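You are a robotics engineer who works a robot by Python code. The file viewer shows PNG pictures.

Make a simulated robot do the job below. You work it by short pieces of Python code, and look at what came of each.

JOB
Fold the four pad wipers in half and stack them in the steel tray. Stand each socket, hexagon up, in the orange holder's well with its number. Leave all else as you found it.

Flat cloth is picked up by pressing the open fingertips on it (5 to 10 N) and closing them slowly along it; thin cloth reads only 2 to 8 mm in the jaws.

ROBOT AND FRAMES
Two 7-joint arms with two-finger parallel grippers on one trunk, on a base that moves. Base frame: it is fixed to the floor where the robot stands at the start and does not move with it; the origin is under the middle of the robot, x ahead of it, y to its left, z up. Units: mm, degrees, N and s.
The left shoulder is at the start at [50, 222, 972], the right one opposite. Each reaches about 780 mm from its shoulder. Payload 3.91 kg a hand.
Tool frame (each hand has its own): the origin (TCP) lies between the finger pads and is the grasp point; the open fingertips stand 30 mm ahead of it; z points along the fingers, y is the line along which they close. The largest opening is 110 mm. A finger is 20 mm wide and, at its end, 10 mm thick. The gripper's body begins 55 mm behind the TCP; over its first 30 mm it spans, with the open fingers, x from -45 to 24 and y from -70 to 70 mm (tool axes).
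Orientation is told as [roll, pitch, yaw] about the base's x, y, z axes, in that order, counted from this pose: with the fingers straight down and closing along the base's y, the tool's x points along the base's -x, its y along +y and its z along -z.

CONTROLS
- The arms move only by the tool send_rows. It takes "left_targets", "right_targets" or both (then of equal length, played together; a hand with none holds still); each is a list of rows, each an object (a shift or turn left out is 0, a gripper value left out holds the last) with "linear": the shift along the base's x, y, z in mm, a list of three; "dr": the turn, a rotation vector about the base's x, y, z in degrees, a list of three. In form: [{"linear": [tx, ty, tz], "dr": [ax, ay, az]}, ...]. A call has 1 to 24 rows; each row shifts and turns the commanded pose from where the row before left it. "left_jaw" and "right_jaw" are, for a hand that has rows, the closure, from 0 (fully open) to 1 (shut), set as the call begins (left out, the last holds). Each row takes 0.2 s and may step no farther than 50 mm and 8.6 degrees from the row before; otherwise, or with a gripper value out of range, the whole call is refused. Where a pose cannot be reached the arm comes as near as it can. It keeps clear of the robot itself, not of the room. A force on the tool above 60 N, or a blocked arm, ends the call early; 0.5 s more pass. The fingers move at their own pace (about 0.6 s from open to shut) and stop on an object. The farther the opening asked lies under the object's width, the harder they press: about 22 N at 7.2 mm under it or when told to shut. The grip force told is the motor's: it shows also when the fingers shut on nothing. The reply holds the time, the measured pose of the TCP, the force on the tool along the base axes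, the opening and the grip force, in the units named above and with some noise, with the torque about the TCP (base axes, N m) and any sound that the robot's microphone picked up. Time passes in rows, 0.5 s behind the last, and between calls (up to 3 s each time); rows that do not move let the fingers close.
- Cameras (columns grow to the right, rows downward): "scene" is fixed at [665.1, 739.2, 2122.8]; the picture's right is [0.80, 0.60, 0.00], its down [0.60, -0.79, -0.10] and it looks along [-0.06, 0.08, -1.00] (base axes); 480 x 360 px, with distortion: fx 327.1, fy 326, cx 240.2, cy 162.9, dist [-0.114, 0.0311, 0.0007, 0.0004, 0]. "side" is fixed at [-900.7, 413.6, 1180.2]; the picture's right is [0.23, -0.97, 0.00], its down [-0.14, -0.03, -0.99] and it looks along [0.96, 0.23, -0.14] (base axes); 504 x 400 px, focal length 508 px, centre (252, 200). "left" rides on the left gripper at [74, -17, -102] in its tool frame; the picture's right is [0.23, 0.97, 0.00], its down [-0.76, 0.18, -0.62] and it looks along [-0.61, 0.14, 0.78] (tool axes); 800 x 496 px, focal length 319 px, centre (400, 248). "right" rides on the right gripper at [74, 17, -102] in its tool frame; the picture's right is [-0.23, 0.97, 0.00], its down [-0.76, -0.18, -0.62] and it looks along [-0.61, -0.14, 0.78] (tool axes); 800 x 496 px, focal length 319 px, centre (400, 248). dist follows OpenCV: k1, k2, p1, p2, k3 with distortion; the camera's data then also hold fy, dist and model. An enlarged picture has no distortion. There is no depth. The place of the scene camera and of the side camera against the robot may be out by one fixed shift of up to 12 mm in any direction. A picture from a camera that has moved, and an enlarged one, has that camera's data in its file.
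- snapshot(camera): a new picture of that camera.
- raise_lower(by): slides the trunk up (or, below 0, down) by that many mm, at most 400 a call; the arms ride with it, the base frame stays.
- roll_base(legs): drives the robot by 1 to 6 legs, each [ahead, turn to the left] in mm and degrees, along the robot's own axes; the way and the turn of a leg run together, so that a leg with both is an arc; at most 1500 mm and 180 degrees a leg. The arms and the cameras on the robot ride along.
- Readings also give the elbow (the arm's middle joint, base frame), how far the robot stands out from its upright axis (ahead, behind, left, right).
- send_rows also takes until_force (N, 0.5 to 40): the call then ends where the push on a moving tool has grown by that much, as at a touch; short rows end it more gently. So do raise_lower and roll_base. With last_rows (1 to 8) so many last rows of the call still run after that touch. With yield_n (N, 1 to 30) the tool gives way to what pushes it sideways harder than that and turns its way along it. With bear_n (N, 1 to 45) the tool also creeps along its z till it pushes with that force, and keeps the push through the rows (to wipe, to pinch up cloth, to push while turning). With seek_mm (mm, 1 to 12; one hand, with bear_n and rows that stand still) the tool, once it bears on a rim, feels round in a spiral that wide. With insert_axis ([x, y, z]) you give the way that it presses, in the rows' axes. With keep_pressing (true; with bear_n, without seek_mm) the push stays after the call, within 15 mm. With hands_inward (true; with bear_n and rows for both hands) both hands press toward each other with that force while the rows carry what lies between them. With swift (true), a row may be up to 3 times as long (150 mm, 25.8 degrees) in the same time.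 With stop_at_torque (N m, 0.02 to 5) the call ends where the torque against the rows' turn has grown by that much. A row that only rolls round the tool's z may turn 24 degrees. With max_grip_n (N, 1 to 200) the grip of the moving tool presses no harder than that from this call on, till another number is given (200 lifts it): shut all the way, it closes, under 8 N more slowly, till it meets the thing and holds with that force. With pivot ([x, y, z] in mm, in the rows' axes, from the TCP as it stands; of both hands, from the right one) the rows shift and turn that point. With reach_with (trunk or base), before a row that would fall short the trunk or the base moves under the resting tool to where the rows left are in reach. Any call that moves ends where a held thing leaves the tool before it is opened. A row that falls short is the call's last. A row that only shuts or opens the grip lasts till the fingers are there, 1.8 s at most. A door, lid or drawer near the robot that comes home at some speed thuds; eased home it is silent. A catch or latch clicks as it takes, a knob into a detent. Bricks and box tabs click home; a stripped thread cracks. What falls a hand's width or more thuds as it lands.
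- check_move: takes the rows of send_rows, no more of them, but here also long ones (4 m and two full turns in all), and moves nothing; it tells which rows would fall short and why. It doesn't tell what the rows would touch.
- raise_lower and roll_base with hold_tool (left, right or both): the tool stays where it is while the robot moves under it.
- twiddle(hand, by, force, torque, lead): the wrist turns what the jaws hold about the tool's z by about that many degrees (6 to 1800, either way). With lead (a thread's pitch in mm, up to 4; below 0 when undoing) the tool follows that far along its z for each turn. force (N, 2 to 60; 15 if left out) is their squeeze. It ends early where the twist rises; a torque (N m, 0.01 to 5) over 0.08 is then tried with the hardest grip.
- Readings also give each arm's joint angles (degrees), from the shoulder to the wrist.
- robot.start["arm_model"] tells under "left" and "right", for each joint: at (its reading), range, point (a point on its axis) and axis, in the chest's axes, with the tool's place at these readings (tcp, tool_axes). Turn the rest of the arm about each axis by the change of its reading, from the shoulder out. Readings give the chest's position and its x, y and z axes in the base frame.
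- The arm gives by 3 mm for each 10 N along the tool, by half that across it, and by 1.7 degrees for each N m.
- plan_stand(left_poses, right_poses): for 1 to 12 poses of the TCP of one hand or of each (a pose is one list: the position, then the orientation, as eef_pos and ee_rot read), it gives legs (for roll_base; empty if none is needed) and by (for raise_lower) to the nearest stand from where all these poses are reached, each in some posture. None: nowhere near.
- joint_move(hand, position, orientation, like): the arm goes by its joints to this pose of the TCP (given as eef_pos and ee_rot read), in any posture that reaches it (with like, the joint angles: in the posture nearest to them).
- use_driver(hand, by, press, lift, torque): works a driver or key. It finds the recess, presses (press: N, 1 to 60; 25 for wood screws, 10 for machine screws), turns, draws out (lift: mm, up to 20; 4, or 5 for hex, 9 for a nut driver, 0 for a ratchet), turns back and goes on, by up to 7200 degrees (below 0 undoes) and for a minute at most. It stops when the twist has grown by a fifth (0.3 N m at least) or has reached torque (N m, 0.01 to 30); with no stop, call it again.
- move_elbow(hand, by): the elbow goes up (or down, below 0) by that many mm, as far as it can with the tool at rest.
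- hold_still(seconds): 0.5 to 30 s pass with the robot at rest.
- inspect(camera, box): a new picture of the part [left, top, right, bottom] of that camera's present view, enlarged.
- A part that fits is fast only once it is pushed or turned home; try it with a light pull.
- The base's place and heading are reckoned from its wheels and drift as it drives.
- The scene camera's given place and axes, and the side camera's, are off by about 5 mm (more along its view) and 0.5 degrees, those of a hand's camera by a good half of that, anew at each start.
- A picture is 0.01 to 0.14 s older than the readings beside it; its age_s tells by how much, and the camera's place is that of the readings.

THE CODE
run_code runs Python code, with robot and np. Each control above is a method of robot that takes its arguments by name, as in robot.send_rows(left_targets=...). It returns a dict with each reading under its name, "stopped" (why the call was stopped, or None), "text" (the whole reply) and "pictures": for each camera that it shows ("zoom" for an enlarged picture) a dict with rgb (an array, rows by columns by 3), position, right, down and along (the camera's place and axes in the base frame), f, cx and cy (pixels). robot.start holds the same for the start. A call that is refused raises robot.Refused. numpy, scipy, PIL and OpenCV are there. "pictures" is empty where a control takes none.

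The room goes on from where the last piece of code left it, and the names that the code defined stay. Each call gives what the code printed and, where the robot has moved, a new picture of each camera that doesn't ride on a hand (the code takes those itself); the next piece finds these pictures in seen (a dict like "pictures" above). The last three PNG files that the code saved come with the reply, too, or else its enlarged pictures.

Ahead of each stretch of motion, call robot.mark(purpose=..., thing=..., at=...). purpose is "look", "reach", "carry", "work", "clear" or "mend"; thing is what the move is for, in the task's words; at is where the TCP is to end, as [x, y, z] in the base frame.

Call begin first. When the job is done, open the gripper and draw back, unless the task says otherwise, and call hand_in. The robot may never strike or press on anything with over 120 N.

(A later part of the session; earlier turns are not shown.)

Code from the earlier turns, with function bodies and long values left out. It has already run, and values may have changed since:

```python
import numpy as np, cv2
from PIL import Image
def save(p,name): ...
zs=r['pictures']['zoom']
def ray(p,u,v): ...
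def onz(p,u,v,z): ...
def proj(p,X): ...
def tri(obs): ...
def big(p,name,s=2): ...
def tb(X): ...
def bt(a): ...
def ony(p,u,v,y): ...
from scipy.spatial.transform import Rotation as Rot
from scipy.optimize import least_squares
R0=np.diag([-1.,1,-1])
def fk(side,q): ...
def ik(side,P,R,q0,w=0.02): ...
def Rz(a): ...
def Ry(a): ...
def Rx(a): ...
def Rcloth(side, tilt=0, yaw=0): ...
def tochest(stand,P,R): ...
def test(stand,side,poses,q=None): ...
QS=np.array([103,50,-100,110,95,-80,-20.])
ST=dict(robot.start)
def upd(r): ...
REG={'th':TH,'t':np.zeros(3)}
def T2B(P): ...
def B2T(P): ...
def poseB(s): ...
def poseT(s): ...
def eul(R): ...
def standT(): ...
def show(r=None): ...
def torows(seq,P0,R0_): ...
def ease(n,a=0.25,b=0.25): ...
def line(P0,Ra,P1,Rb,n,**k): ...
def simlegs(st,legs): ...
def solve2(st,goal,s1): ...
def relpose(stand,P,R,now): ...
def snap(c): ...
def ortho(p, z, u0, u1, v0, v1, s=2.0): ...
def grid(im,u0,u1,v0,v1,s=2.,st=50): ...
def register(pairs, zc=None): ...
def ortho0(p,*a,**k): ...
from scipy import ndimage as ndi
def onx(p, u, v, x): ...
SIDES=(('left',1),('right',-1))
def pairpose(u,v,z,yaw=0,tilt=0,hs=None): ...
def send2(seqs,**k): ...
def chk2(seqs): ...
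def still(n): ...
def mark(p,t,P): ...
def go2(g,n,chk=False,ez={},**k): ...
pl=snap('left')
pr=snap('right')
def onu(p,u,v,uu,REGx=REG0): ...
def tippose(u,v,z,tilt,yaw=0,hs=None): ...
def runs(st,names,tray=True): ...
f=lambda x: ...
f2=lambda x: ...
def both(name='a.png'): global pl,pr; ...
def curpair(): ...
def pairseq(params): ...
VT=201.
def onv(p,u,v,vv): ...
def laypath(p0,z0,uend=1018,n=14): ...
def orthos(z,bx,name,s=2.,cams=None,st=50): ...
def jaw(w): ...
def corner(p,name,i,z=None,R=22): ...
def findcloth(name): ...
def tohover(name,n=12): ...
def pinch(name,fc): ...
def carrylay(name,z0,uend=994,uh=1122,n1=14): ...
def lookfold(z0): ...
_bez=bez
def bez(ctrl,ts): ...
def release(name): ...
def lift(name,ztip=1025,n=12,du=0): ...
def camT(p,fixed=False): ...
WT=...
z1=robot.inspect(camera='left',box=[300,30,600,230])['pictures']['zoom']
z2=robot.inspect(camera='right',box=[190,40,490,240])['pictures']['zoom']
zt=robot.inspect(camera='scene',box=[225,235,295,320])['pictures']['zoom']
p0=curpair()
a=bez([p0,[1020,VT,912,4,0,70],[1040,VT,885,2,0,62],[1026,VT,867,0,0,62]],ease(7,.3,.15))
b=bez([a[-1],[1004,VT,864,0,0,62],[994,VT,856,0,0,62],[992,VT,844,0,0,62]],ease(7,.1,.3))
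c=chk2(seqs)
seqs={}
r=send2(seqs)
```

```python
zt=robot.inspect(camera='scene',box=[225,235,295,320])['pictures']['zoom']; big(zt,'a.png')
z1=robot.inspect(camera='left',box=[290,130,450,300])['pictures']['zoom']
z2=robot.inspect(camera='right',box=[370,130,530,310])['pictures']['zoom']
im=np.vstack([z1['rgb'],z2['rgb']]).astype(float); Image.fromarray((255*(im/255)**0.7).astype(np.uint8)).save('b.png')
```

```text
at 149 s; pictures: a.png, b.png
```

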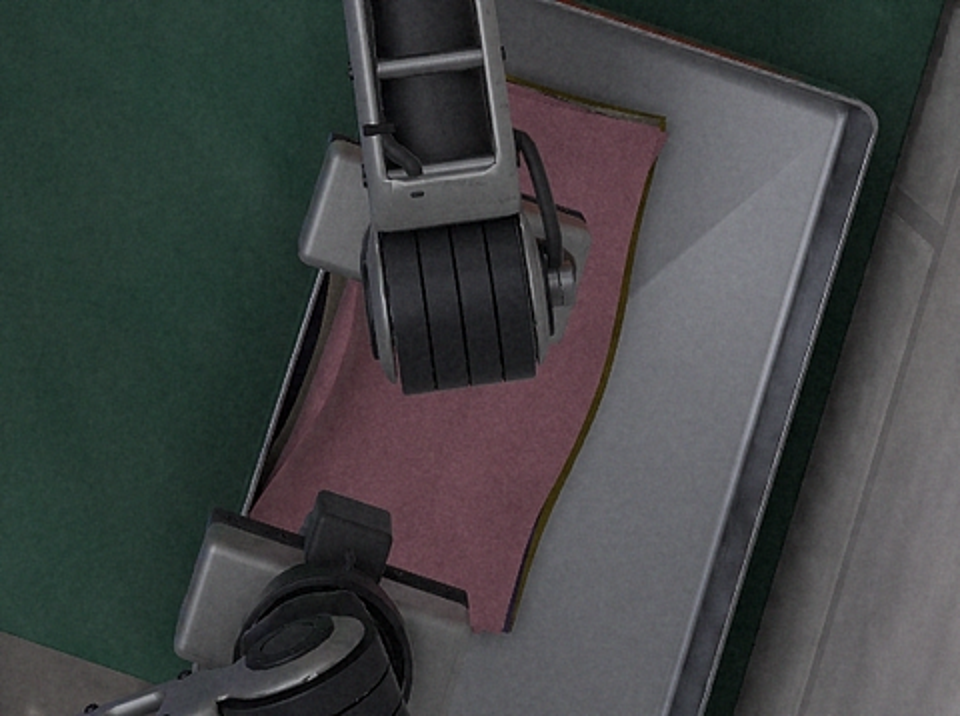

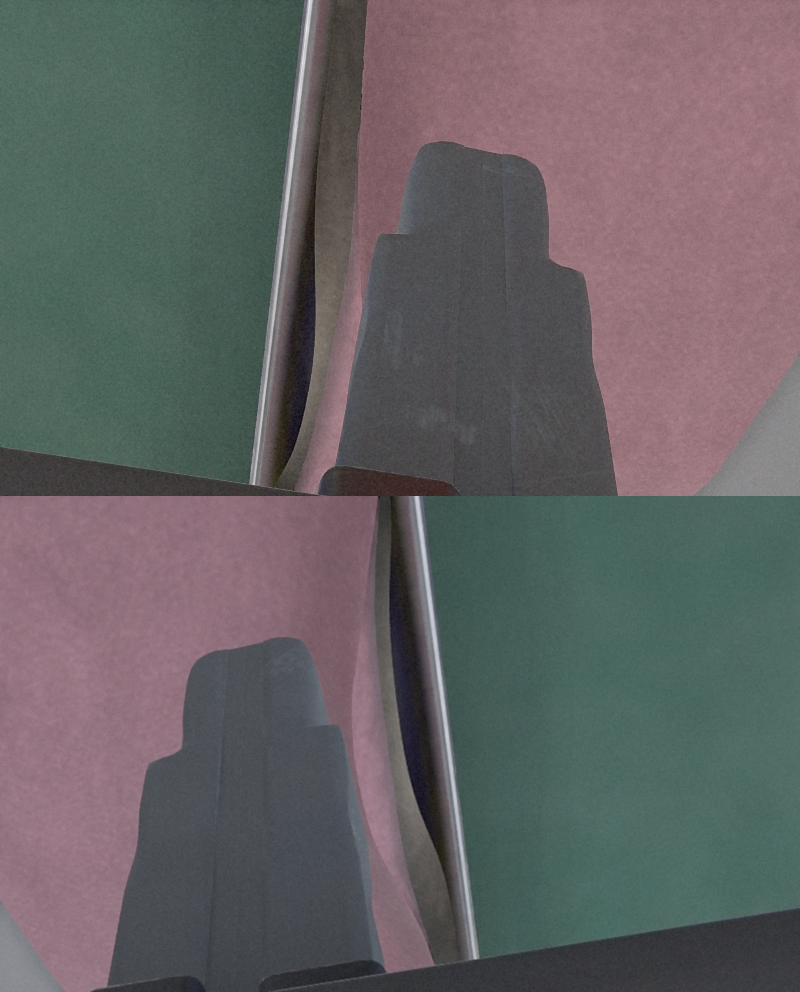

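```python
print('wall',tb(onz(zs,310,0,0)),tb(onz(zs,290,70,0)))
SK={27:(943.8,1139.1),24:(1042.3,1148),41:(1125.7,1146.3),30:(988,1045.4),46:(1134.5,1040.5),32:(1016,952.2),36:(1139.1,932.3),17:(948.9,857.9),19:(1015.5,862),22:(1099.7,848.5)}
SD={17:25,19:28,22:31,24:34,27:38,30:42,32:44,36:49,41:55,46:62}
SH={17:38,19:38,22:40,24:40,27:42,30:43,32:44,36:46,41:48,46:50}
ZTAB=822.; ZH=846.5
def Rsock(yaw,tilt): return Rz(yaw)@Ry(-tilt)@R0
def gp(uv,zg,yaw,tilt):  # tool point (0,0,22) on the socket axis at height zg
    R=Rsock(yaw,tilt); return np.array([uv[0],uv[1],zg])-22*R[:,2],R
def fclear(uv,d,yaw,others,gap=4,tilt=20):
    c=1e9
    pts=np.array([[x,sg*y] for x in np.linspace(-18,12,7) for y in (d/2,d/2+gap+6,d/2+gap+12) for sg in(1,-1)])@Rz(yaw)[:2,:2].T+uv
    for o,do in others: c=min(c,np.linalg.norm(pts-o,axis=1).min()-do/2)
    return c
order=[46,41,36,32,30,27,24,22,19,17]
def plan(stand,tilt,order,verbose=True):
    sh=np.array(stand[:2])+Rz(stand[2])[:2,:2]@[50,222]; q=QS.copy(); out={}
    for i,k in enumerate(order):
        res=[]
        for uv,z,oth in((SK[k],ZTAB+SH[k]-8,[(SK[j],SD[j]) for j in order[i+1:]]),(WT[k],ZH+SH[k]+15,[(WT[j],SD[j]) for j in order[:i]])):
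            d=np.array(uv)-sh; rad=np.degrees(np.arctan2(d[1],d[0]))
            best=max(np.arange(rad-40,rad+41,5),key=lambda y:min(fclear(np.array(uv),SD[k],y,oth),9)-0.03*abs(y-rad))
            q,e=ik('left',*tochest(stand,*gp(uv,z,best,tilt)),q)
            res.append((round(best),round(min(99,fclear(np.array(uv),SD[k],best,oth)),1),round(e,1),q.round(0)))
        out[k]=(res[0][0],res[1][0])
        if verbose: print(k,res)
    return out
YAW=plan((470,615,-20,1066),20,order)
```

```text
wall [1220.7 1819.     0. ] [1224.2 1651.3    0. ]
46 [(23, np.float64(30.4), np.float64(0.0), array([ 100.,   75., -104.,   64.,   83.,  -70.,   35.])), (-34, 99, np.float64(0.0), array([ 98.,  13., -97.,  56.,  90., -73.,  30.]))]
41 [(33, np.float64(34.5), np.float64(0.0), array([  95.,   74., -101.,   43.,   87.,  -69.,   24.])), (-53, np.float64(11.5), np.float64(0.0), array([ 97.,  28., -94.,  68.,  94., -72.,   6.]))]
36 [(13, np.float64(35.3), np.float64(0.0), array([ 96.,  70., -99.,  75.,  80., -71.,  41.])), (-47, np.float64(10.7), np.float64(0.0), array([ 96.,  40., -93.,  78.,  91., -73.,  12.]))]
32 [(19, np.float64(34.6), np.float64(0.0), array([ 94.,  92., -95., 108.,  73., -77.,  58.])), (-40, np.float64(10.8), np.float64(0.0), array([ 94.,  51., -89.,  85.,  87., -75.,  15.]))]
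30 [(31, np.float64(47.1), np.float64(0.0), array([ 91., 102., -93., 105.,  73., -77.,  56.])), (-3, np.float64(8.8), np.float64(0.0), array([ 95.,  57., -90.,  92.,  77., -82.,  53.]))]
27 [(43, np.float64(53.7), np.float64(0.0), array([ 93., 112., -94.,  99.,  73., -76.,  53.])), (-39, np.float64(26.1), np.float64(0.0), array([ 94.,  21., -90.,  82.,  80., -78.,  43.]))]
24 [(37, 99, np.float64(0.0), array([ 91.,  94., -93.,  74.,  78., -72.,  40.])), (-33, np.float64(16.0), np.float64(0.0), array([ 96.,  33., -91.,  94.,  80., -78.,  50.]))]
22 [(5, np.float64(51.0), np.float64(0.0), array([ 92.,  70., -95.,  92.,  75., -74.,  49.])), (-26, np.float64(17.8), np.float64(0.0), array([ 97.,  45., -92., 104.,  79., -80.,  54.]))]
19 [(7, np.float64(37.0), np.float64(0.0), array([ 93.,  83., -96., 114.,  72., -77.,  61.])), (-18, np.float64(20.5), np.float64(0.0), array([ 97.,  56., -92., 110.,  78., -81.,  57.]))]
17 [(8, 99, np.float64(0.0), array([ 93.,  91., -96., 129.,  69., -80.,  69.])), (-9, np.float64(25.1), np.float64(0.0), array([ 97.,  67., -92., 114.,  77., -83.,  59.]))]
at 149 s; pictures: none, as the robot has not moved
```

```python
SS=(468,615,-20)
st=np.array(standT())
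f=lambda x: simlegs(st,[[-180,-55],[x[0],0],[0,x[1]],[x[2],0]])-np.array(SS)
x=least_squares(f,[-300,42,280]).x; legs=[[-180.,-55.],[float(x[0]),0.],[0.,float(x[1])],[float(x[2]),0.]]; print(legs,simlegs(st,legs[:1]),simlegs(st,legs[:2]))
mark('reach','socket 46',gp(SK[46],ZTAB+42,23,20)[0])
r=upd(robot.roll_base(legs=legs)); show(r); both()
orthos(ZH,(930,1200,200,620),'b.png',s=1.5)
```

```text
[[-180.0, -55.0], [-327.0507199647562, 0.0], [0.0, 42.21990166343296], [301.43118514446564, 0.0]] [337.2 428.7 -62.2] [184.7 718.1 -62.2]
left [951.4 459.2 942. ] [  -0.2    0.1 -102.3] F [-1.7  0.5 -0.2] w 0.0 g 15.7 q [ 99.   8. -91.  66.  98. -94. -25.]
right [917.3 302.5 942.8] [-0.1  0.3 77.5] F [0.6 2.3 0.3] w 0.0 g 16.3 q [ 94.  27. -84.  73.  91. -99. -50.]
stand [ 464.   617.4  -19.3 1066.7] t 156.9
  | stops so far: 1
at 157 s; pictures: scene, side, a.png, b.png
```

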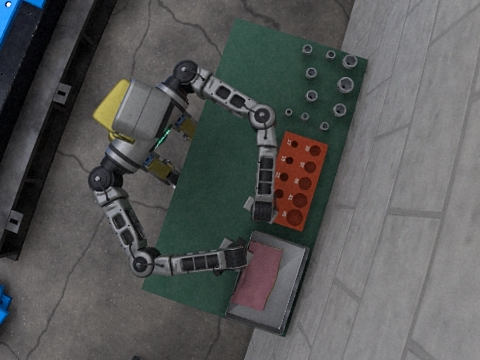

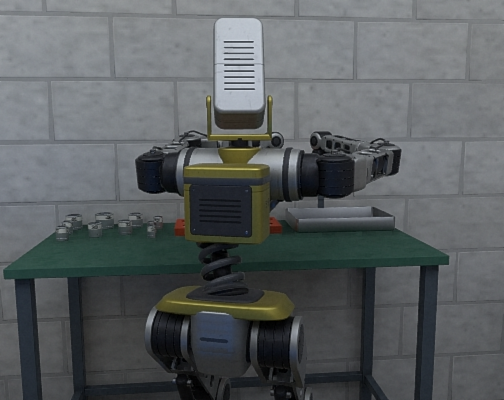

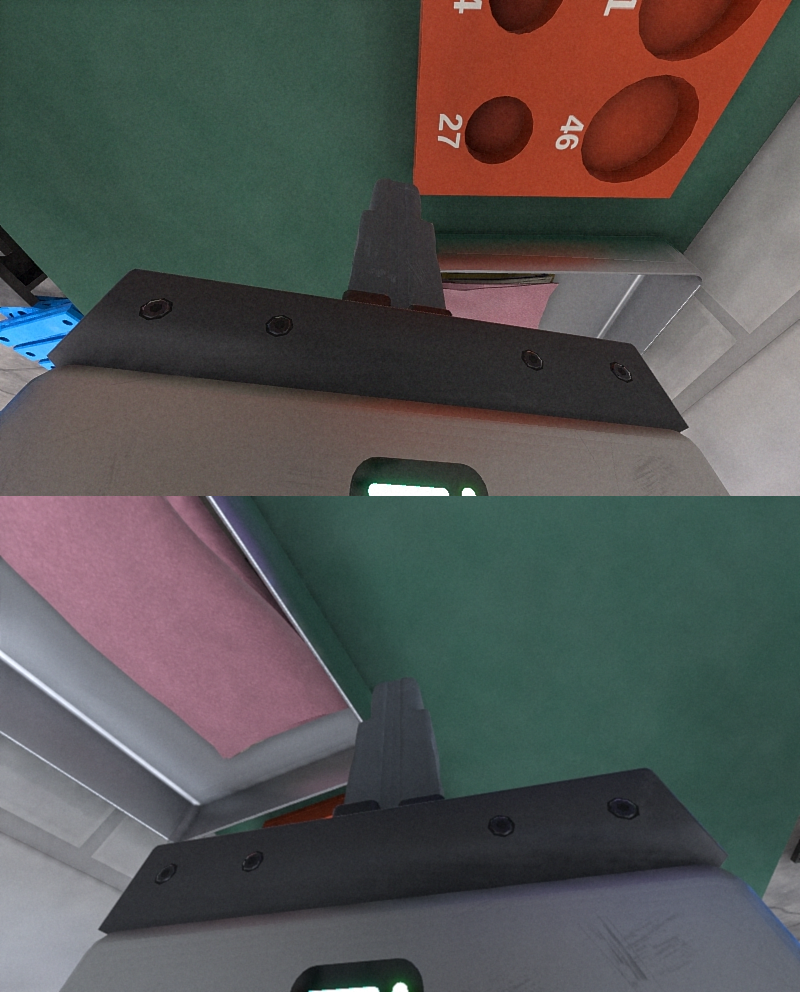

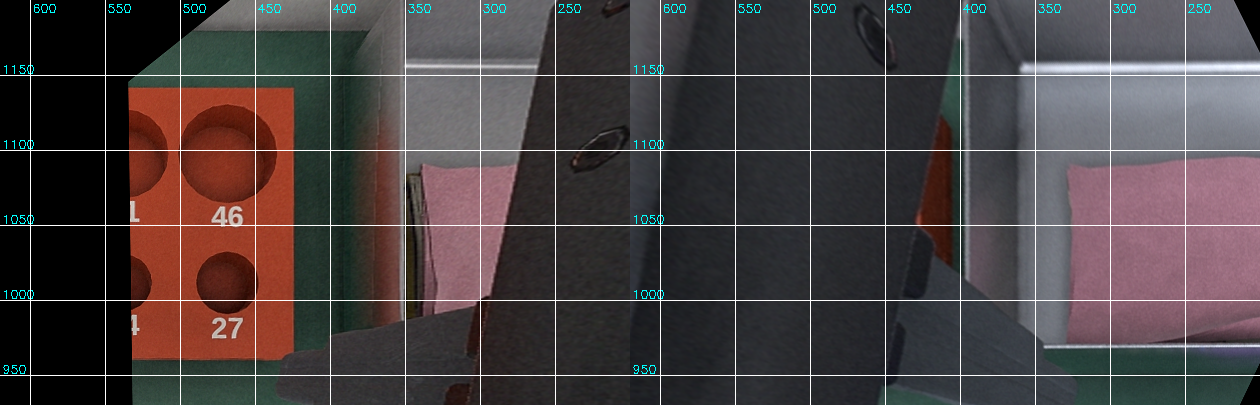

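```python
CAL=[pl]
z=robot.inspect(camera='side',box=[280,185,400,245])['pictures']['zoom']; big(z,'a.png')
z=robot.inspect(camera='right',box=[60,0,400,280])['pictures']['zoom']; save(z,'b.png'); zpr=z
print(tri([(camT(pl),559,284),(camT(pr),222,760-496)]))
```

```text
(array([1098.2,  330.5,  839.6]), [1.5551714573132585, 1.5551714573132158])
at 157 s; pictures: a.png, b.png
```

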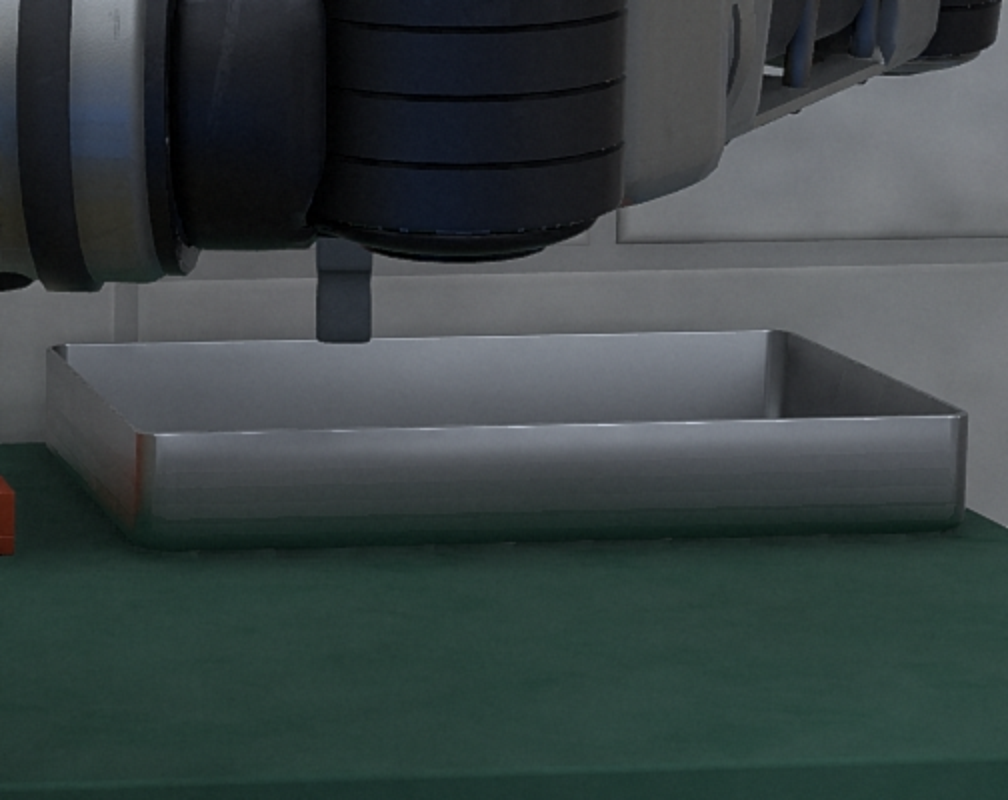

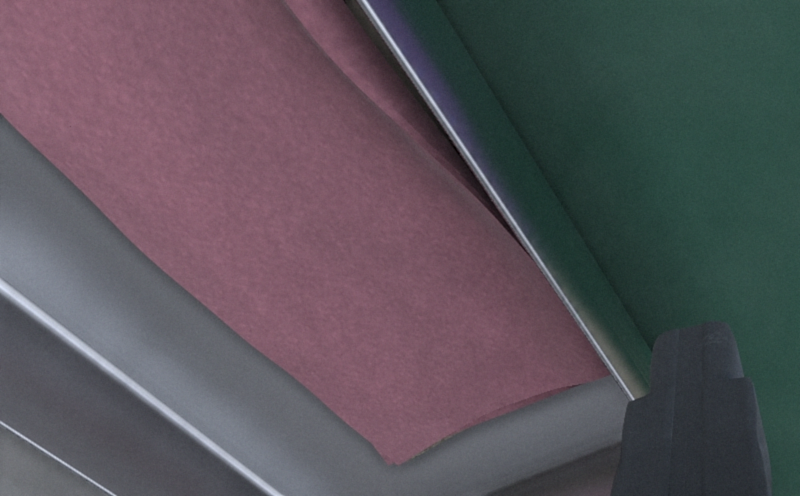

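```python
print('crease',onu(zpr,400,140,985,REG),onu(zpr,300,30,985,REG))
TILT=20
def path(P0,Ra,mids,P1,Rb,n,a=.25,b=.3,rw=(0,1)):
    ts=ease(n,a,b); tt=np.linspace(0,1,201); c=np.array(_bez([P0,*mids,P1],tt)); s=np.r_[0,np.cumsum(np.linalg.norm(np.diff(c,axis=0),axis=1)+1e-9)]; s/=s[-1]
    pts=_bez([P0,*mids,P1],np.interp(ts,s,tt)); rv=Rot.from_matrix(Rb@Ra.T).as_rotvec()
    w=np.clip((ts-rw[0])/(rw[1]-rw[0]),0,1)
    return [(p,Rot.from_rotvec(rv*x).as_matrix()@Ra) for p,x in zip(pts,w)]
def maxstep(seq,s='left'):
    rows=torows(seq,*poseT(s)); return max(np.linalg.norm(r['linear']) for r in rows),max(np.linalg.norm(r['dr']) for r in rows)
P1,Rb=gp(SK[46],ZTAB+SH[46]+48,YAW[46][0],TILT)
P0,Ra=poseT('left')
sl=path(P0,Ra,[np.array([965,600,985.]),np.array([1060,950,985.])],P1,Rb,21,.18,.22)
st=standT(); Pr=Rz(st[2])@[330,-300,0]+[st[0],st[1],1000]
P0r,Rar=poseT('right')
sr=path(P0r,Rar,[P0r+[-40,-10,60]],Pr,Rz(st[2]+45)@R0,21,.18,.22)
print(maxstep(sl),maxstep(sr,'right')); c=chk2({'left':sl,'right':sr}); print(c)
if 'every row' in c:
    mark('reach','socket 46',gp(SK[46],ZTAB+SH[46]-12,YAW[46][0],TILT)[0])
    r=send2({'left':sl,'right':sr},left_jaw=jaw(SD[46]+18),right_jaw=0); show(r)
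    pl=snap('left'); save(pl,'a.png'); CAL.append(pl)
    zt=robot.inspect(camera='scene',box=[225,235,295,320])['pictures']['zoom']; big(zt,'b.png')
```

```text
crease [985.  225.9 849. ] [985.  194.6 858.5]
(np.float64(36.360522053882484), np.float64(7.4792776630961155)) (np.float64(15.827389748075026), np.float64(3.068511068676501))
every row is in reach
left [1126.4 1038.2  941.5] [  0.2 -20.2  22.8] F [-2.8  0.9 -0.3] w 79.7 g 0.1 q [ 99.  71. -91.  60.  78. -80.  31.]
right [ 675.   225.6 1000.9] [-0.2  0.1 25.7] F [1.6 1.2 0.4] w 110.0 g 0.1 q [  99.   73.  -74.  122.  106. -110.    7.]
stand [ 463.9  617.4  -19.3 1067.2] t 161.6
  | left joints allow a turn about the tool's z of: [200.0, -140.0]
  | right joints allow a turn about the tool's z of: [160.0, -180.0]
  | stops so far: 1
at 162 s; pictures: scene, side, a.png, b.png
```

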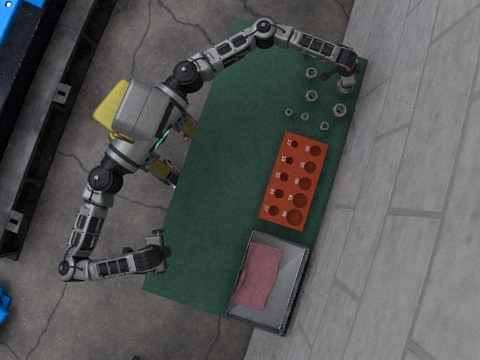

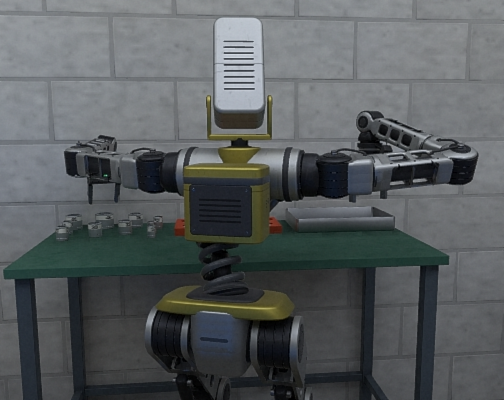

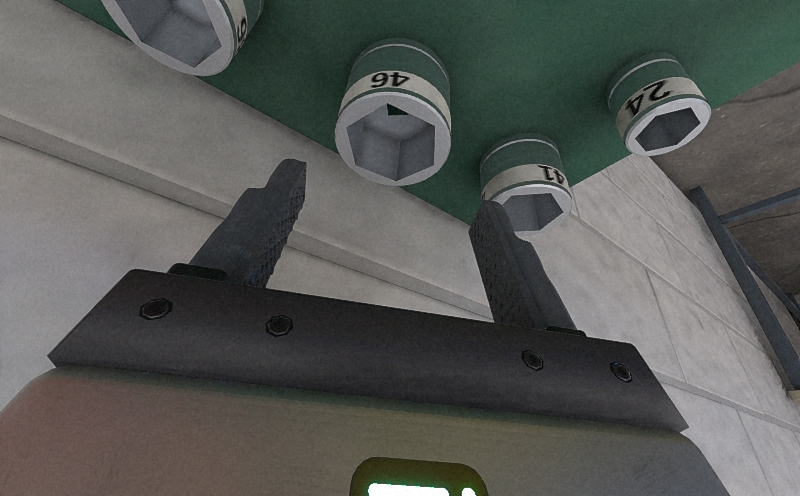

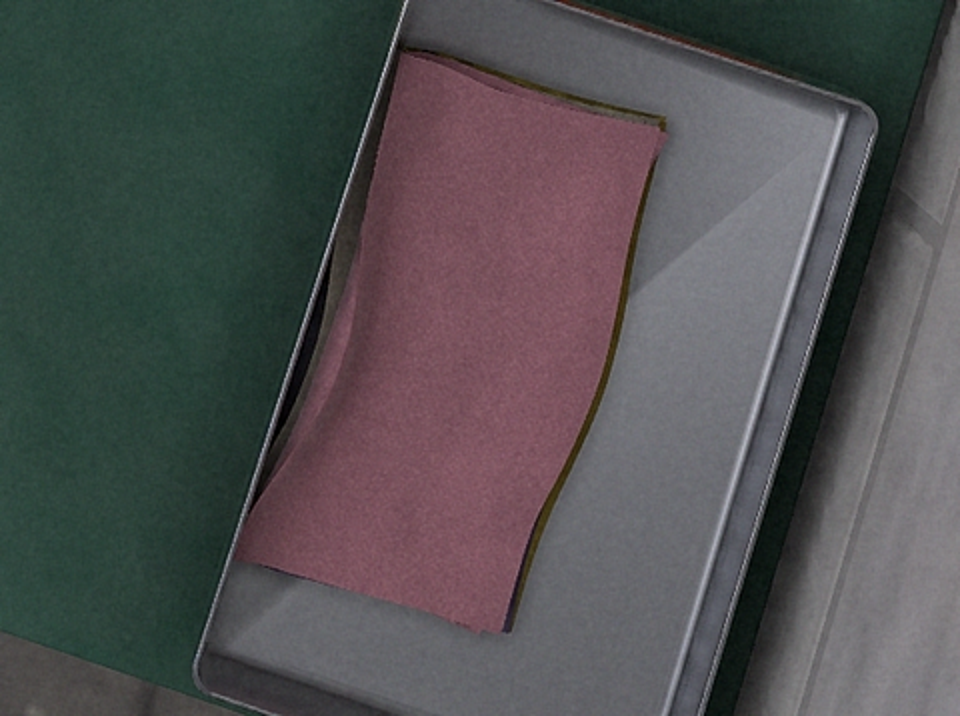

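```python
def zoomat(X,half=100,cam='left'):
    p=snap(cam); c=proj(camT(p),X)[0]; h=half*496/800*1.0
    x0=int(np.clip(c[0]-half,0,800-2*half)); y0=int(np.clip(c[1]-h,0,496-2*h))
    return robot.inspect(camera=cam,box=[x0,y0,int(x0+2*half),int(y0+2*h)])['pictures']['zoom']
def circ(c,r,ang): 
    return np.c_[c[0]+r*np.cos(ang),c[1]+r*np.sin(ang),np.full(len(ang),c[2])]
def draw(p,items,name=None):
    im=np.ascontiguousarray(np.asarray(p['rgb']).astype(np.uint8)); q=camT(p) if 'T' not in p else p
    for X,col in items:
        for x,y in proj(q,X)-0.5:
            if abs(x)<5000 and abs(y)<5000: cv2.circle(im,(int(round(x*16)),int(round(y*16))),16,col,-1,cv2.LINE_AA,4)
    if name: Image.fromarray(im).save(name)
    return im
ang=np.linspace(0,2*np.pi,48,endpoint=False)
z46=zoomat([*SK[46],ZTAB+28],130)
draw(z46,[(circ([*SK[46],ZTAB+SH[46]],SD[46]/2,ang),(255,0,0)),(circ([*SK[46],ZTAB],SD[46]/2,ang),(255,255,0))],'a.png')
print({k:v for k,v in z46.items() if k!='rgb'})
ps=[snap('left') for _ in range(5)]
for p in ps: print(np.round(p['position'],2),np.round(np.array(p['along'])*1000,1))
```

```text
{'position': array([ 607.4, 1273.9, 1012.2]), 'right': array([-0.8,  0.6, -0.1]), 'down': array([0.2, 0.5, 0.8]), 'along': array([ 0.5,  0.7, -0.5]), 'f': 980.4, 'cx': 375.4, 'cy': 671.1, 'age_s': 0.045}
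[ 607.4 1273.9 1012.2] [ 504.9  685.7 -524.2]
[ 607.4 1273.9 1012.2] [ 504.9  685.7 -524.2]
[ 607.4 1273.9 1012.2] [ 504.9  685.7 -524.2]
[ 607.4 1273.9 1012.2] [ 504.9  685.7 -524.2]
[ 607.4 1273.9 1012.2] [ 504.9  685.7 -524.2]
at 162 s; pictures: a.png
```

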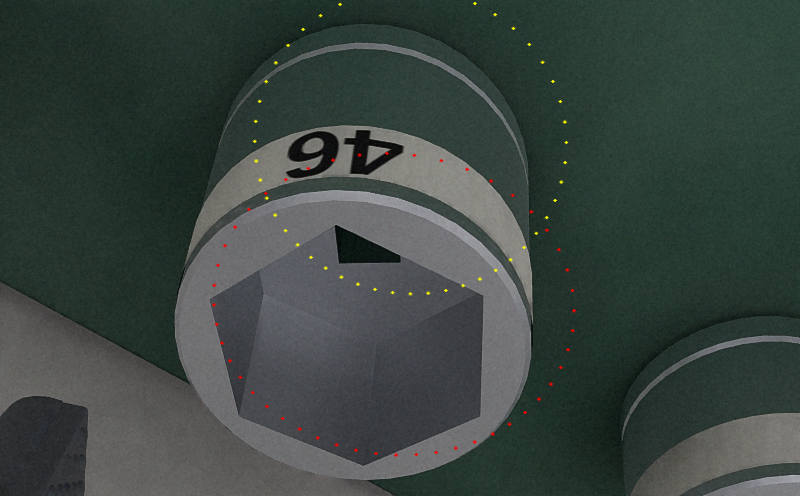

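```python
np.set_printoptions(precision=2,suppress=True)
q=camT(z46)
hx=np.array([(335,225),(483,295),(481,416),(363,465),(239,416),(210,299)])+0.5
def fitcircle(P):
    A=np.c_[2*P[:,:2],np.ones(len(P))]; s=np.linalg.lstsq(A,(P[:,:2]**2).sum(1),rcond=None)[0]; r=np.sqrt(s[2]+s[0]**2+s[1]**2)
    return s[:2],r,np.std(np.linalg.norm(P[:,:2]-s[:2],axis=1))
top=np.array([(175,322),(190,385),(250,452),(360,480),(450,460),(510,410),(532,345),(500,262),(440,210),(340,190),(260,205),(200,255)])+.5
bot=np.array([(240,92),(280,50),(320,30),(365,23),(420,32),(470,60),(505,103)])+.5
for z in (866,868,870,872,874):
    c,r,e=fitcircle(np.array([onz(q,*a,z) for a in hx])); c2,r2,e2=fitcircle(np.array([onz(q,*a,z-1) for a in top]))
    print(z,'hex',c,'AF %.2f'%(r*np.sqrt(3)),round(e,2),'top',c2,'D %.2f'%(2*r2),round(e2,2))
for z in (820,822,824):
    print(z,fitcircle(np.array([onz(q,*a,z+1) for a in bot])))
```

```text
866 hex [1149.56 1041.7 ] AF 48.61 0.1 top [1149.79 1041.55] D 67.17 0.54
868 hex [1148.02 1040.87] AF 47.94 0.09 top [1148.26 1040.73] D 66.26 0.53
870 hex [1146.49 1040.05] AF 47.28 0.09 top [1146.73 1039.92] D 65.34 0.52
872 hex [1144.95 1039.22] AF 46.61 0.09 top [1145.2 1039.1] D 64.43 0.51
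874 hex [1143.42 1038.4 ] AF 45.95 0.09 top [1143.67 1038.28] D 63.52 0.51
820 (array([1143.99, 1038.23]), np.float64(31.224472663679972), np.float64(0.06592652643284815))
822 (array([1142.88, 1037.64]), np.float64(30.89785684088271), np.float64(0.06523691841567587))
824 (array([1141.76, 1037.04]), np.float64(30.571241017965537), np.float64(0.0645473103986468))
at 162 s; pictures: none, as the robot has not moved
```

```python
def hexpts(c,af,rot,n=9):
    P=[];N=[]
    for i in range(6):
        a=rot+i*np.pi/3; nn=np.array([np.cos(a),np.sin(a),0]); t=np.array([-nn[1],nn[0],0])
        for s in np.linspace(-.8,.8,n): P.append(np.array(c)+nn*af/2+t*s*af/2/np.sqrt(3)); N.append(nn)
    return np.array(P),np.array(N)
def samp(im,px): return cv2.remap(im,(px[...,0]-.5).astype(np.float32),(px[...,1]-.5).astype(np.float32),cv2.INTER_LINEAR,borderValue=0)
def findedges(q,im,P,N,rng,pol=0):
    ts=np.linspace(-rng,rng,61)
    px=proj(q,(P[:,None,:]+N[:,None,:]*ts[None,:,None]).reshape(-1,3)).reshape(len(P),len(ts),2)
    ok=(px[...,0].min(1)>2)&(px[...,0].max(1)<im.shape[1]-2)&(px[...,1].min(1)>2)&(px[...,1].max(1)<im.shape[0]-2)
    g=np.gradient(ndi.gaussian_filter1d(samp(im,px),1.5,axis=1),axis=1); g=np.abs(g) if pol==0 else g*pol
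    j=g[:,2:-2].argmax(1)+2; i=np.arange(len(P)); a,b,c=g[i,j-1],g[i,j],g[i,j+1]; den=a-2*b+c; off=np.where(den<-1e-9,.5*(a-c)/np.minimum(den,-1e-9),0).clip(-1,1)
    t=np.interp(j+off,np.arange(len(ts)),ts)
    return P+N*t[:,None],b/(ts[1]-ts[0]),ok
def gray(p,sg=1.0): return cv2.GaussianBlur(np.asarray(p['rgb']).astype(np.float32).mean(2),(0,0),sg)
def fithex(p,k,uv,z,search=10):
    q=camT(p); im=gray(p); s=4.; h=k/2*1.2+search+2
    uu=np.arange(-h,h,1/s); G=np.stack(np.meshgrid(uu,uu,indexing='ij'),-1).reshape(-1,2)+uv
    O=samp(im,proj(q,np.c_[G,np.full(len(G),z)]).reshape(len(uu),len(uu),2)); O=cv2.GaussianBlur(O,(0,0),2.)
    gu,gv=np.gradient(O); best=(-1,)
    dd=np.arange(-search,search+.1,.5); D=np.stack(np.meshgrid(dd,dd,indexing='ij'),-1).reshape(-1,2)
    for af in (k*.98,k*1.02):
      for rot in np.radians(np.arange(0,60,4)):
        P,N=hexpts([0,0,0],af,rot,6); I=np.round((D[:,None,:]+P[None,:,:2]+h)*s).astype(int).clip(0,len(uu)-1)
        sc=np.sqrt(np.abs(gu[I[...,0],I[...,1]]*N[:,0]+gv[I[...,0],I[...,1]]*N[:,1])).mean(1); j=sc.argmax()
        if sc[j]>best[0]: best=(sc[j],*(D[j]+uv),af,rot)
    x=np.array(best[1:])
    for rng in (1.3,0.8,0.6):
        P,N=hexpts([x[0],x[1],z],x[2],x[3]); E,w,ok=findedges(q,im,P,N,rng)
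        f=lambda y: (((E-hexpts([y[0],y[1],z],y[2],y[3])[0])*hexpts([y[0],y[1],z],y[2],y[3])[1]).sum(1))[ok]
        sol=least_squares(f,x,loss='cauchy',f_scale=0.1); x=sol.x
    return dict(c=np.array([x[0],x[1],z]),af=x[2],rot=x[3],res=np.median(np.abs(sol.fun)),inl=np.mean(np.abs(sol.fun)<.2),cam=q['position'],p=p)
def at_af(f,af): return f['cam']+(f['c']-f['cam'])*af/f['af']
def at_z(f,z): 
    s=(z-f['cam'][2])/(f['c'][2]-f['cam'][2]); return f['cam']+(f['c']-f['cam'])*s,f['af']*s
f46=fithex(z46,46,np.array([1140,1040.]),874); print({a:b for a,b in f46.items() if a!='p'})
ims=[draw(z46,[(hexpts(f46['c'],f46['af'],f46['rot'])[0],(255,0,0))])]
for k in (24,41):
    g=np.array(SK[k])+[10,-1]; zz=zoomat([*g,ZTAB+25],100); f=fithex(zz,k,g,ZTAB+SH[k]+2,8); print(k,f['c'],f['af'],f['res'],f['inl'],at_af(f,k),SK[k])
    ims.append(draw(zz,[(hexpts(f['c'],f['af'],f['rot'])[0],(255,0,0))]))
Image.fromarray(np.vstack(ims)).resize((600,1116)).save('a.png')
```

```text
{'c': array([1143.47, 1038.25,  874.  ]), 'af': np.float64(46.03401437180236), 'rot': np.float64(0.16345057523191536), 'res': np.float64(0.04482069932608912), 'inl': np.float64(1.0), 'cam': array([1037.25,  981.39, 1012.2 ])}
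24 [1052.55 1147.63  864.  ] 24.02396423845004 0.03559295934605934 1.0 [1052.54 1147.47  864.15] (1042.3, 1148)
41 [1134.77 1143.06  872.  ] 40.671179971663605 0.0376819818913566 0.7592592592592593 [1135.56 1144.37  870.87] (1125.7, 1146.3)
at 162 s; pictures: a.png
```

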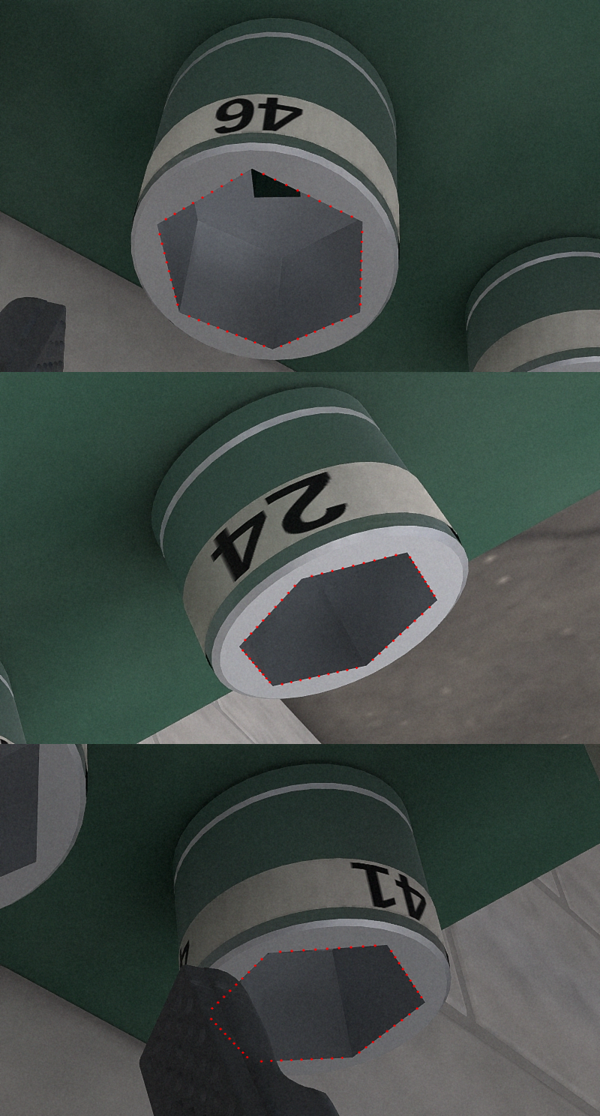

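```python
def rigid(a,b):
    a=np.array(a,float);b=np.array(b,float);ca,cb=a.mean(0),b.mean(0); H=(a-ca).T@(b-cb); th=np.degrees(np.arctan2(H[0,1]-H[1,0],H[0,0]+H[1,1]))
    M=Rz(th)[:2,:2]; print('rot',th,'res',((a-ca)@M.T+cb-b).round(1).tolist()); return lambda x: M@(np.array(x)-ca)+cb
SK0=dict(SK); WT0=dict(WT)
Fm=rigid([SK0[46],SK0[24],SK0[41],WT0[46],WT0[27]],[(1143.5,1038.25),(1052.5,1147.5),(1135.5,1144.3),(1098,468),(1011.5,469)])
SK={k:Fm(v) for k,v in SK0.items()}; WT={k:Fm(v) for k,v in WT0.items()}
SH.update({46:52,41:49,36:47,32:45,30:44,27:43,24:42,22:41,19:39,17:38}); SD[46]=63
def send1(seq,**k): return upd(robot.send_rows(left_targets=torows(seq,*poseT('left')),**k))
def show1(r):
    P,R=poseT('left'); print('STOP '+str(r['stopped']) if r['stopped'] else '', 'P',P,'rot',eul(R),'F',np.array(ST['left_contact_force']),'w',ST['left_grip_width'],'g',ST['left_grip_force'],'t',ST['clock'])
    for l in r['text'].split('\n'):
        if not any(l.startswith(k) for k in('left_','right_','clock','trunk','robot x','stands','chest','left joints','stops so far')): print('  |',l)
def intool(X):
    P,R=poseT('left'); return R.T@(np.array(X)-P)
GR={}
def grip(k,c,depth,dy=0):
    P0,Ra=poseT('left'); P1,Rb=gp(c[:2]+dy*Rsock(YAW[k][0],0)[:2,1],c[2]-depth,YAW[k][0],TILT)
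    mark('reach','socket %d'%k,P1)
    r=send1(path(P0,Ra,[np.r_[P1[:2],P0[2]-10],np.r_[P1[:2],P1[2]+20]],P1,Rb,6,.3,.4)); show1(r)
    if r['stopped']: return None
    zz=zoomat(c,130); fa=fithex(zz,k,c[:2],c[2],3)
    r=upd(robot.send_rows(left_targets=still(3),left_jaw=1)); show1(r)
    zz=zoomat(c,130); fb=fithex(zz,k,c[:2],c[2],4)
    print('before',at_af(fa,k),fa['af'],fa['inl'],'after',at_af(fb,k),fb['af'],fb['inl'],'in tool',intool(at_af(fb,k)))
    draw(zz,[(hexpts(fb['c'],fb['af'],fb['rot'])[0],(255,0,0))],'a.png')
    GR[k]=dict(fa=fa,fb=fb,pose=poseT('left'),tool=intool(at_af(fb,k)),w=ST['left_grip_width'])
    return GR[k]
g=grip(46,at_af(f46,46),11)
o1,o2=f46['cam'],g['fa']['cam']; d1=f46['c']-o1; d2=g['fa']['c']-o2
t=np.linalg.lstsq(np.c_[d1,-d2],o2-o1,rcond=None)[0]; print('triangulated',o1+t[0]*d1,o2+t[1]*d2,'AF',f46['af']*t[0],g['fa']['af']*t[1])
```

```text
rot -0.790487349253519 res [[-0.3, 0.9], [0.0, 0.4], [0.4, 0.7], [-0.9, -1.2], [0.7, -0.8]]
 P [1136.88 1034.78  883.7 ] rot [  0.3  -19.8   22.78] F [-2.5  2.1  0. ] w 79.7 g 0.1 t 163.2
 P [1136.8  1035.13  883.8 ] rot [ -0.2  -19.8   23.08] F [-2.3  1.7  0. ] w 0.0 g 17.4 t 164.3
before [1137.7  1039.26  876.45] 47.368942618306505 0.4074074074074074 after [1142.85 1038.87  870.44] 44.01922102205421 0.3888888888888889 in tool [-2.09  1.12 14.95]
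triangulated [1141.74 1037.32  876.26] [1139.   1040.14  875.31] AF 45.282254041644094 46.663365031363114
at 164 s; pictures: scene, side, a.png
```

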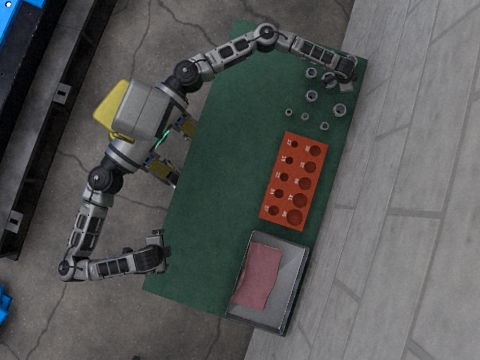

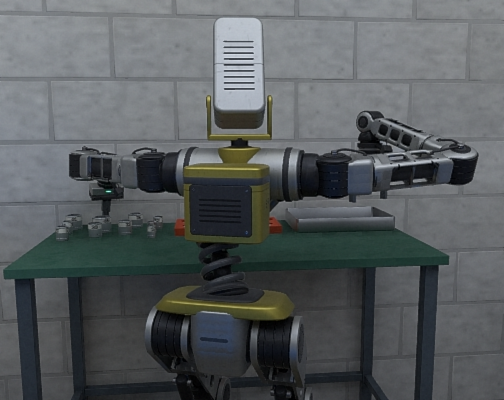

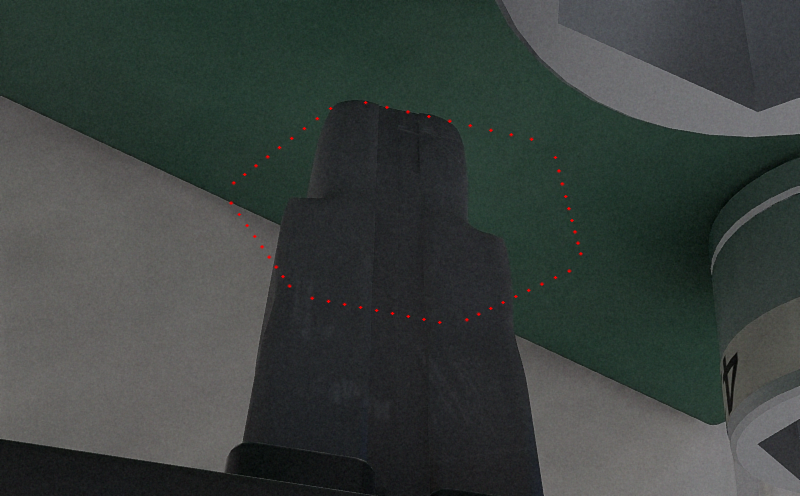

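```python
save(g['fa']['p'],'a.png'); pl=snap('left'); save(pl,'b.png')
zz=robot.inspect(camera='scene',box=[285,35,375,135])['pictures']['zoom']; big(zz,'c.png')
print(r['text'])
```

```text
Traceback (most recent call last):
  File "code63", line 4, in <module>
    print(r['text'])
          ~^^^^^^^^
IndexError: invalid index to scalar variable.
at 164 s; pictures: a.png, b.png, c.png
```

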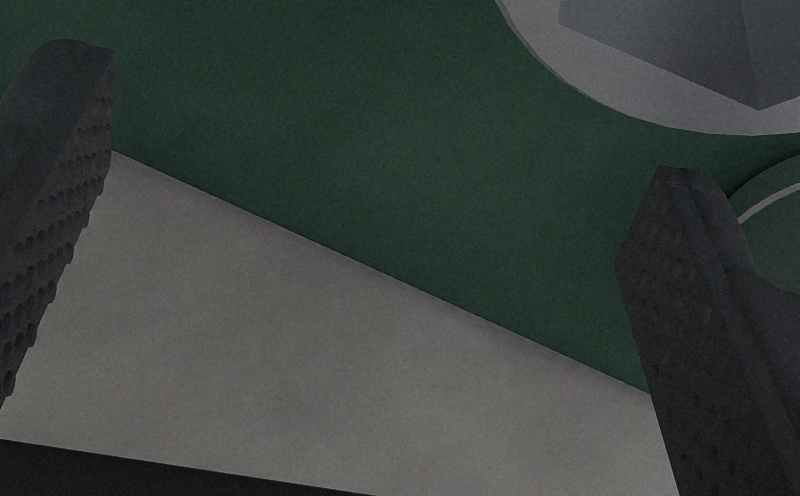

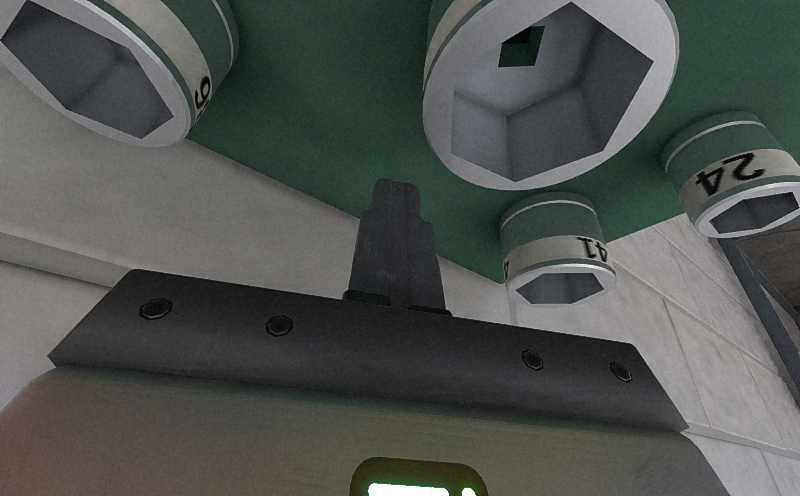

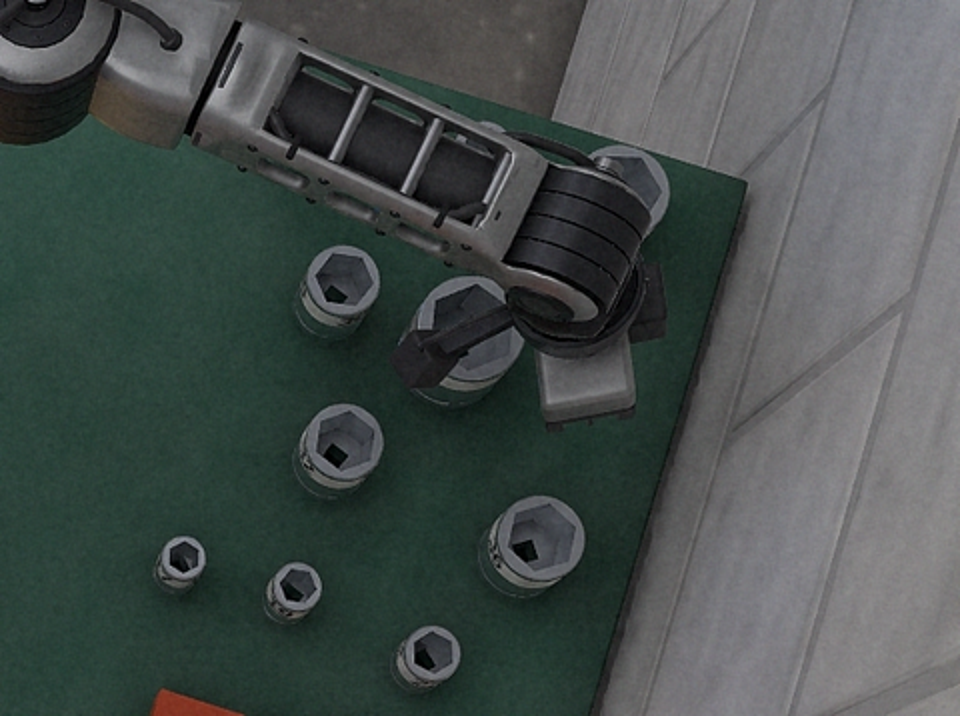

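```python
q=camT(pl)
hx=np.array([(572,2),(653,62),(602,150),(513,181),(451,151),(455,88)])+.5
c,rr,e=fitcircle(np.array([onz(q,*a,874) for a in hx])); print(c,rr*np.sqrt(3),e)
f=fithex(pl,46,c,874,3); print(f['c'],f['af'],f['inl'],at_af(f,46)); f46b=f
for k in (24,41,36):
    f=fithex(pl,k,SK[k],ZTAB+SH[k],5); print(k,f['c'],f['af'],f['inl'],at_af(f,k),SK[k])
qs=camT(zz,True)
for k,(a,b) in {30:(344,280),32:(348,440),36:(540,537),17:(184,555),19:(298,583),22:(434,650),46:(470,328)}.items():
    print(k,onz(qs,a/2,b/2,ZTAB+SH[k])[:2],np.array(SK0[k]))
```

```text
[1074.19 1037.08] 44.84393485418293 0.5620733865301272
[1074.55 1036.43  874.  ] 45.97785814899852 0.9074074074074074 [1074.57 1036.46  873.96]
24 [1052.3  1148.49  864.  ] 23.847386285576633 0.68 [1052.33 1149.58  863.41] [1052.52 1147.89]
41 [1135.3  1144.79  871.  ] 40.99879913989451 0.5370370370370371 [1135.3 1144.8  871. ] [1135.89 1145.04]
36 [1150.65  929.12  869.  ] 36.732155368454556 0.86 [1148.6   930.11  870.72] [1146.33  930.88]
30 [ 988.84 1038.83] [ 988.  1045.4]
32 [1018.69  947.88] [1016.   952.2]
36 [1139.56  926.87] [1139.1  932.3]
17 [949.48 855.88] [948.9 857.9]
19 [1016.64  860.33] [1015.5  862. ]
22 [1101.88  846.61] [1099.7  848.5]
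46 [1065.36 1030.56] [1134.5 1040.5]
at 164 s; pictures: none, as the robot has not moved
```

```python
SK[46]=at_af(f46b,46)[:2]
P0,Ra=poseT('left'); P1,Rb=gp(SK[46],874+32,YAW[46][0],TILT)
mark('mend','socket 46',gp(SK[46],874-11,YAW[46][0],TILT)[0])
r=send1(path(P0,Ra,[P0+[0,0,50],(P0+P1)/2+[0,0,32]],P1,Rb,7,.3,.3),left_jaw=jaw(86)); show1(r)
zz=zoomat([*SK[46],864],150); fh=fithex(zz,46,SK[46],874,5); print(fh['c'],fh['af'],fh['inl'],at_af(fh,46))
draw(zz,[(hexpts(fh['c'],fh['af'],fh['rot'])[0],(255,0,0))],'a.png'); pl=snap('left'); save(pl,'b.png')
```

```text
P [1067.34 1033.77  926.9 ] rot [ -0.1  -20.    23.08] F [-1.   1.6  0. ] w 85.9 g 0.0 t 166.0
[1074.6  1036.24  874.  ] 46.02257891989086 1.0 [1074.55 1036.21  874.06]
at 166 s; pictures: scene, side, a.png, b.png
```

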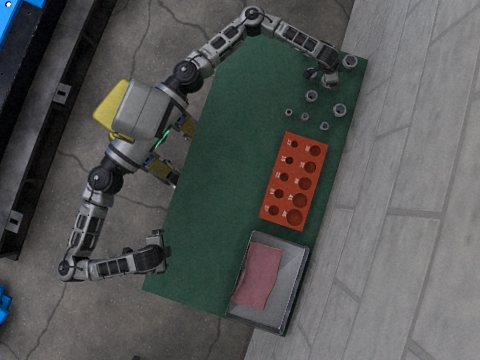

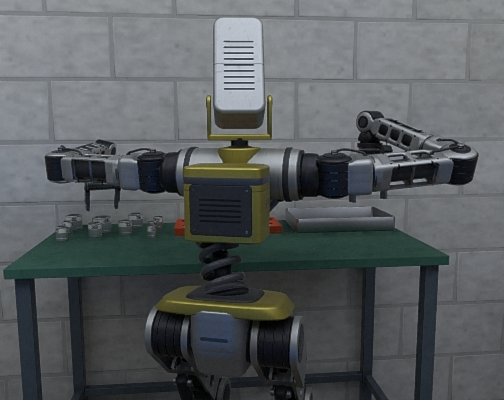

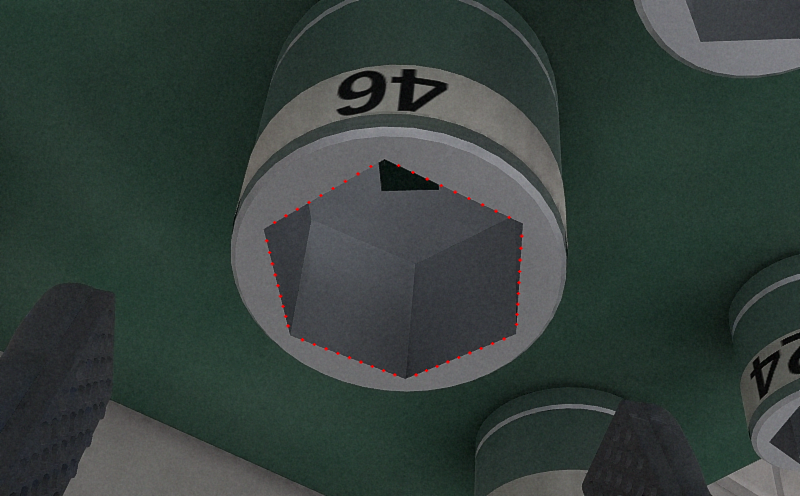

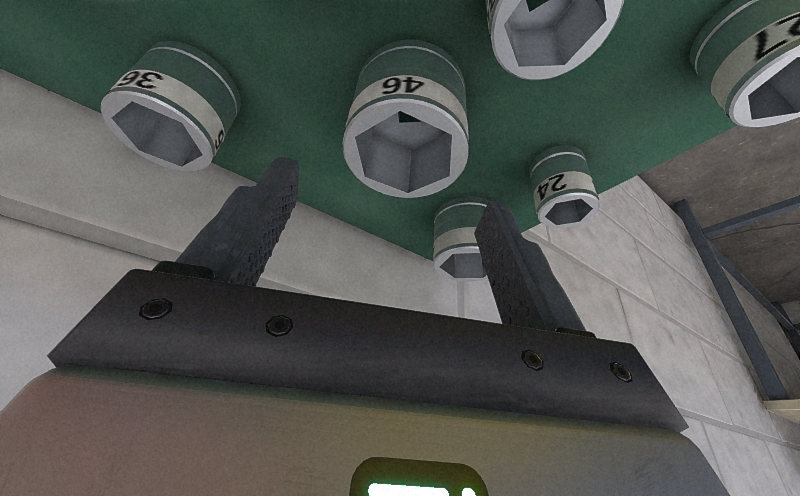

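```python
def grip(k,c,depth,dy=0,n=5):
    P0,Ra=poseT('left'); P1,Rb=gp(c[:2]+dy*Rsock(YAW[k][0],0)[:2,1],c[2]-depth,YAW[k][0],TILT)
    mark('reach','socket %d'%k,P1)
    r=send1(path(P0,Ra,[np.r_[P1[:2],P0[2]-10],np.r_[P1[:2],P1[2]+20]],P1,Rb,n,.3,.4)); show1(r)
    if r['stopped']: return None
    zz=zoomat(c,140); fa=fithex(zz,k,c[:2],c[2],3)
    if fa['inl']<.65 or np.linalg.norm(at_af(fa,k)-c)>2.5:
        print('NOT WHERE EXPECTED',at_af(fa,k),fa['inl']); draw(zz,[(hexpts(fa['c'],fa['af'],fa['rot'])[0],(255,0,0))],'a.png'); save(snap('left'),'b.png'); return None
    r=upd(robot.send_rows(left_targets=still(2),left_jaw=1)); show1(r)
    zz=zoomat(c,140); fb=fithex(zz,k,c[:2],c[2],4)
    print('before',at_af(fa,k),fa['inl'],'after',at_af(fb,k),fb['inl'],'in tool',intool(at_af(fb,k)))
    draw(zz,[(hexpts(fb['c'],fb['af'],fb['rot'])[0],(255,0,0))],'a.png')
    GR[k]=dict(fa=fa,fb=fb,pose=poseT('left'),tool=intool(at_af(fb,k)),w=ST['left_grip_width'],top=at_af(fb,k)[2])
    return GR[k]
g=grip(46,at_af(fh,46),11)
```

```text
P [1067.97 1032.88  883.5 ] rot [  0.4  -20.    22.88] F [-1.9  0.  -0.5] w 85.9 g 0.0 t 167.5
 P [1067.49 1035.    883.4 ] rot [  0.4  -20.    22.98] F [-3.   4.   1.2] w 61.4 g 22.0 t 168.3
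before [1074.56 1036.59  873.9 ] 1.0 after [1075.24 1035.17  873.98] 1.0 in tool [-3.54 -2.95 11.29]
at 168 s; pictures: scene, side, a.png
```

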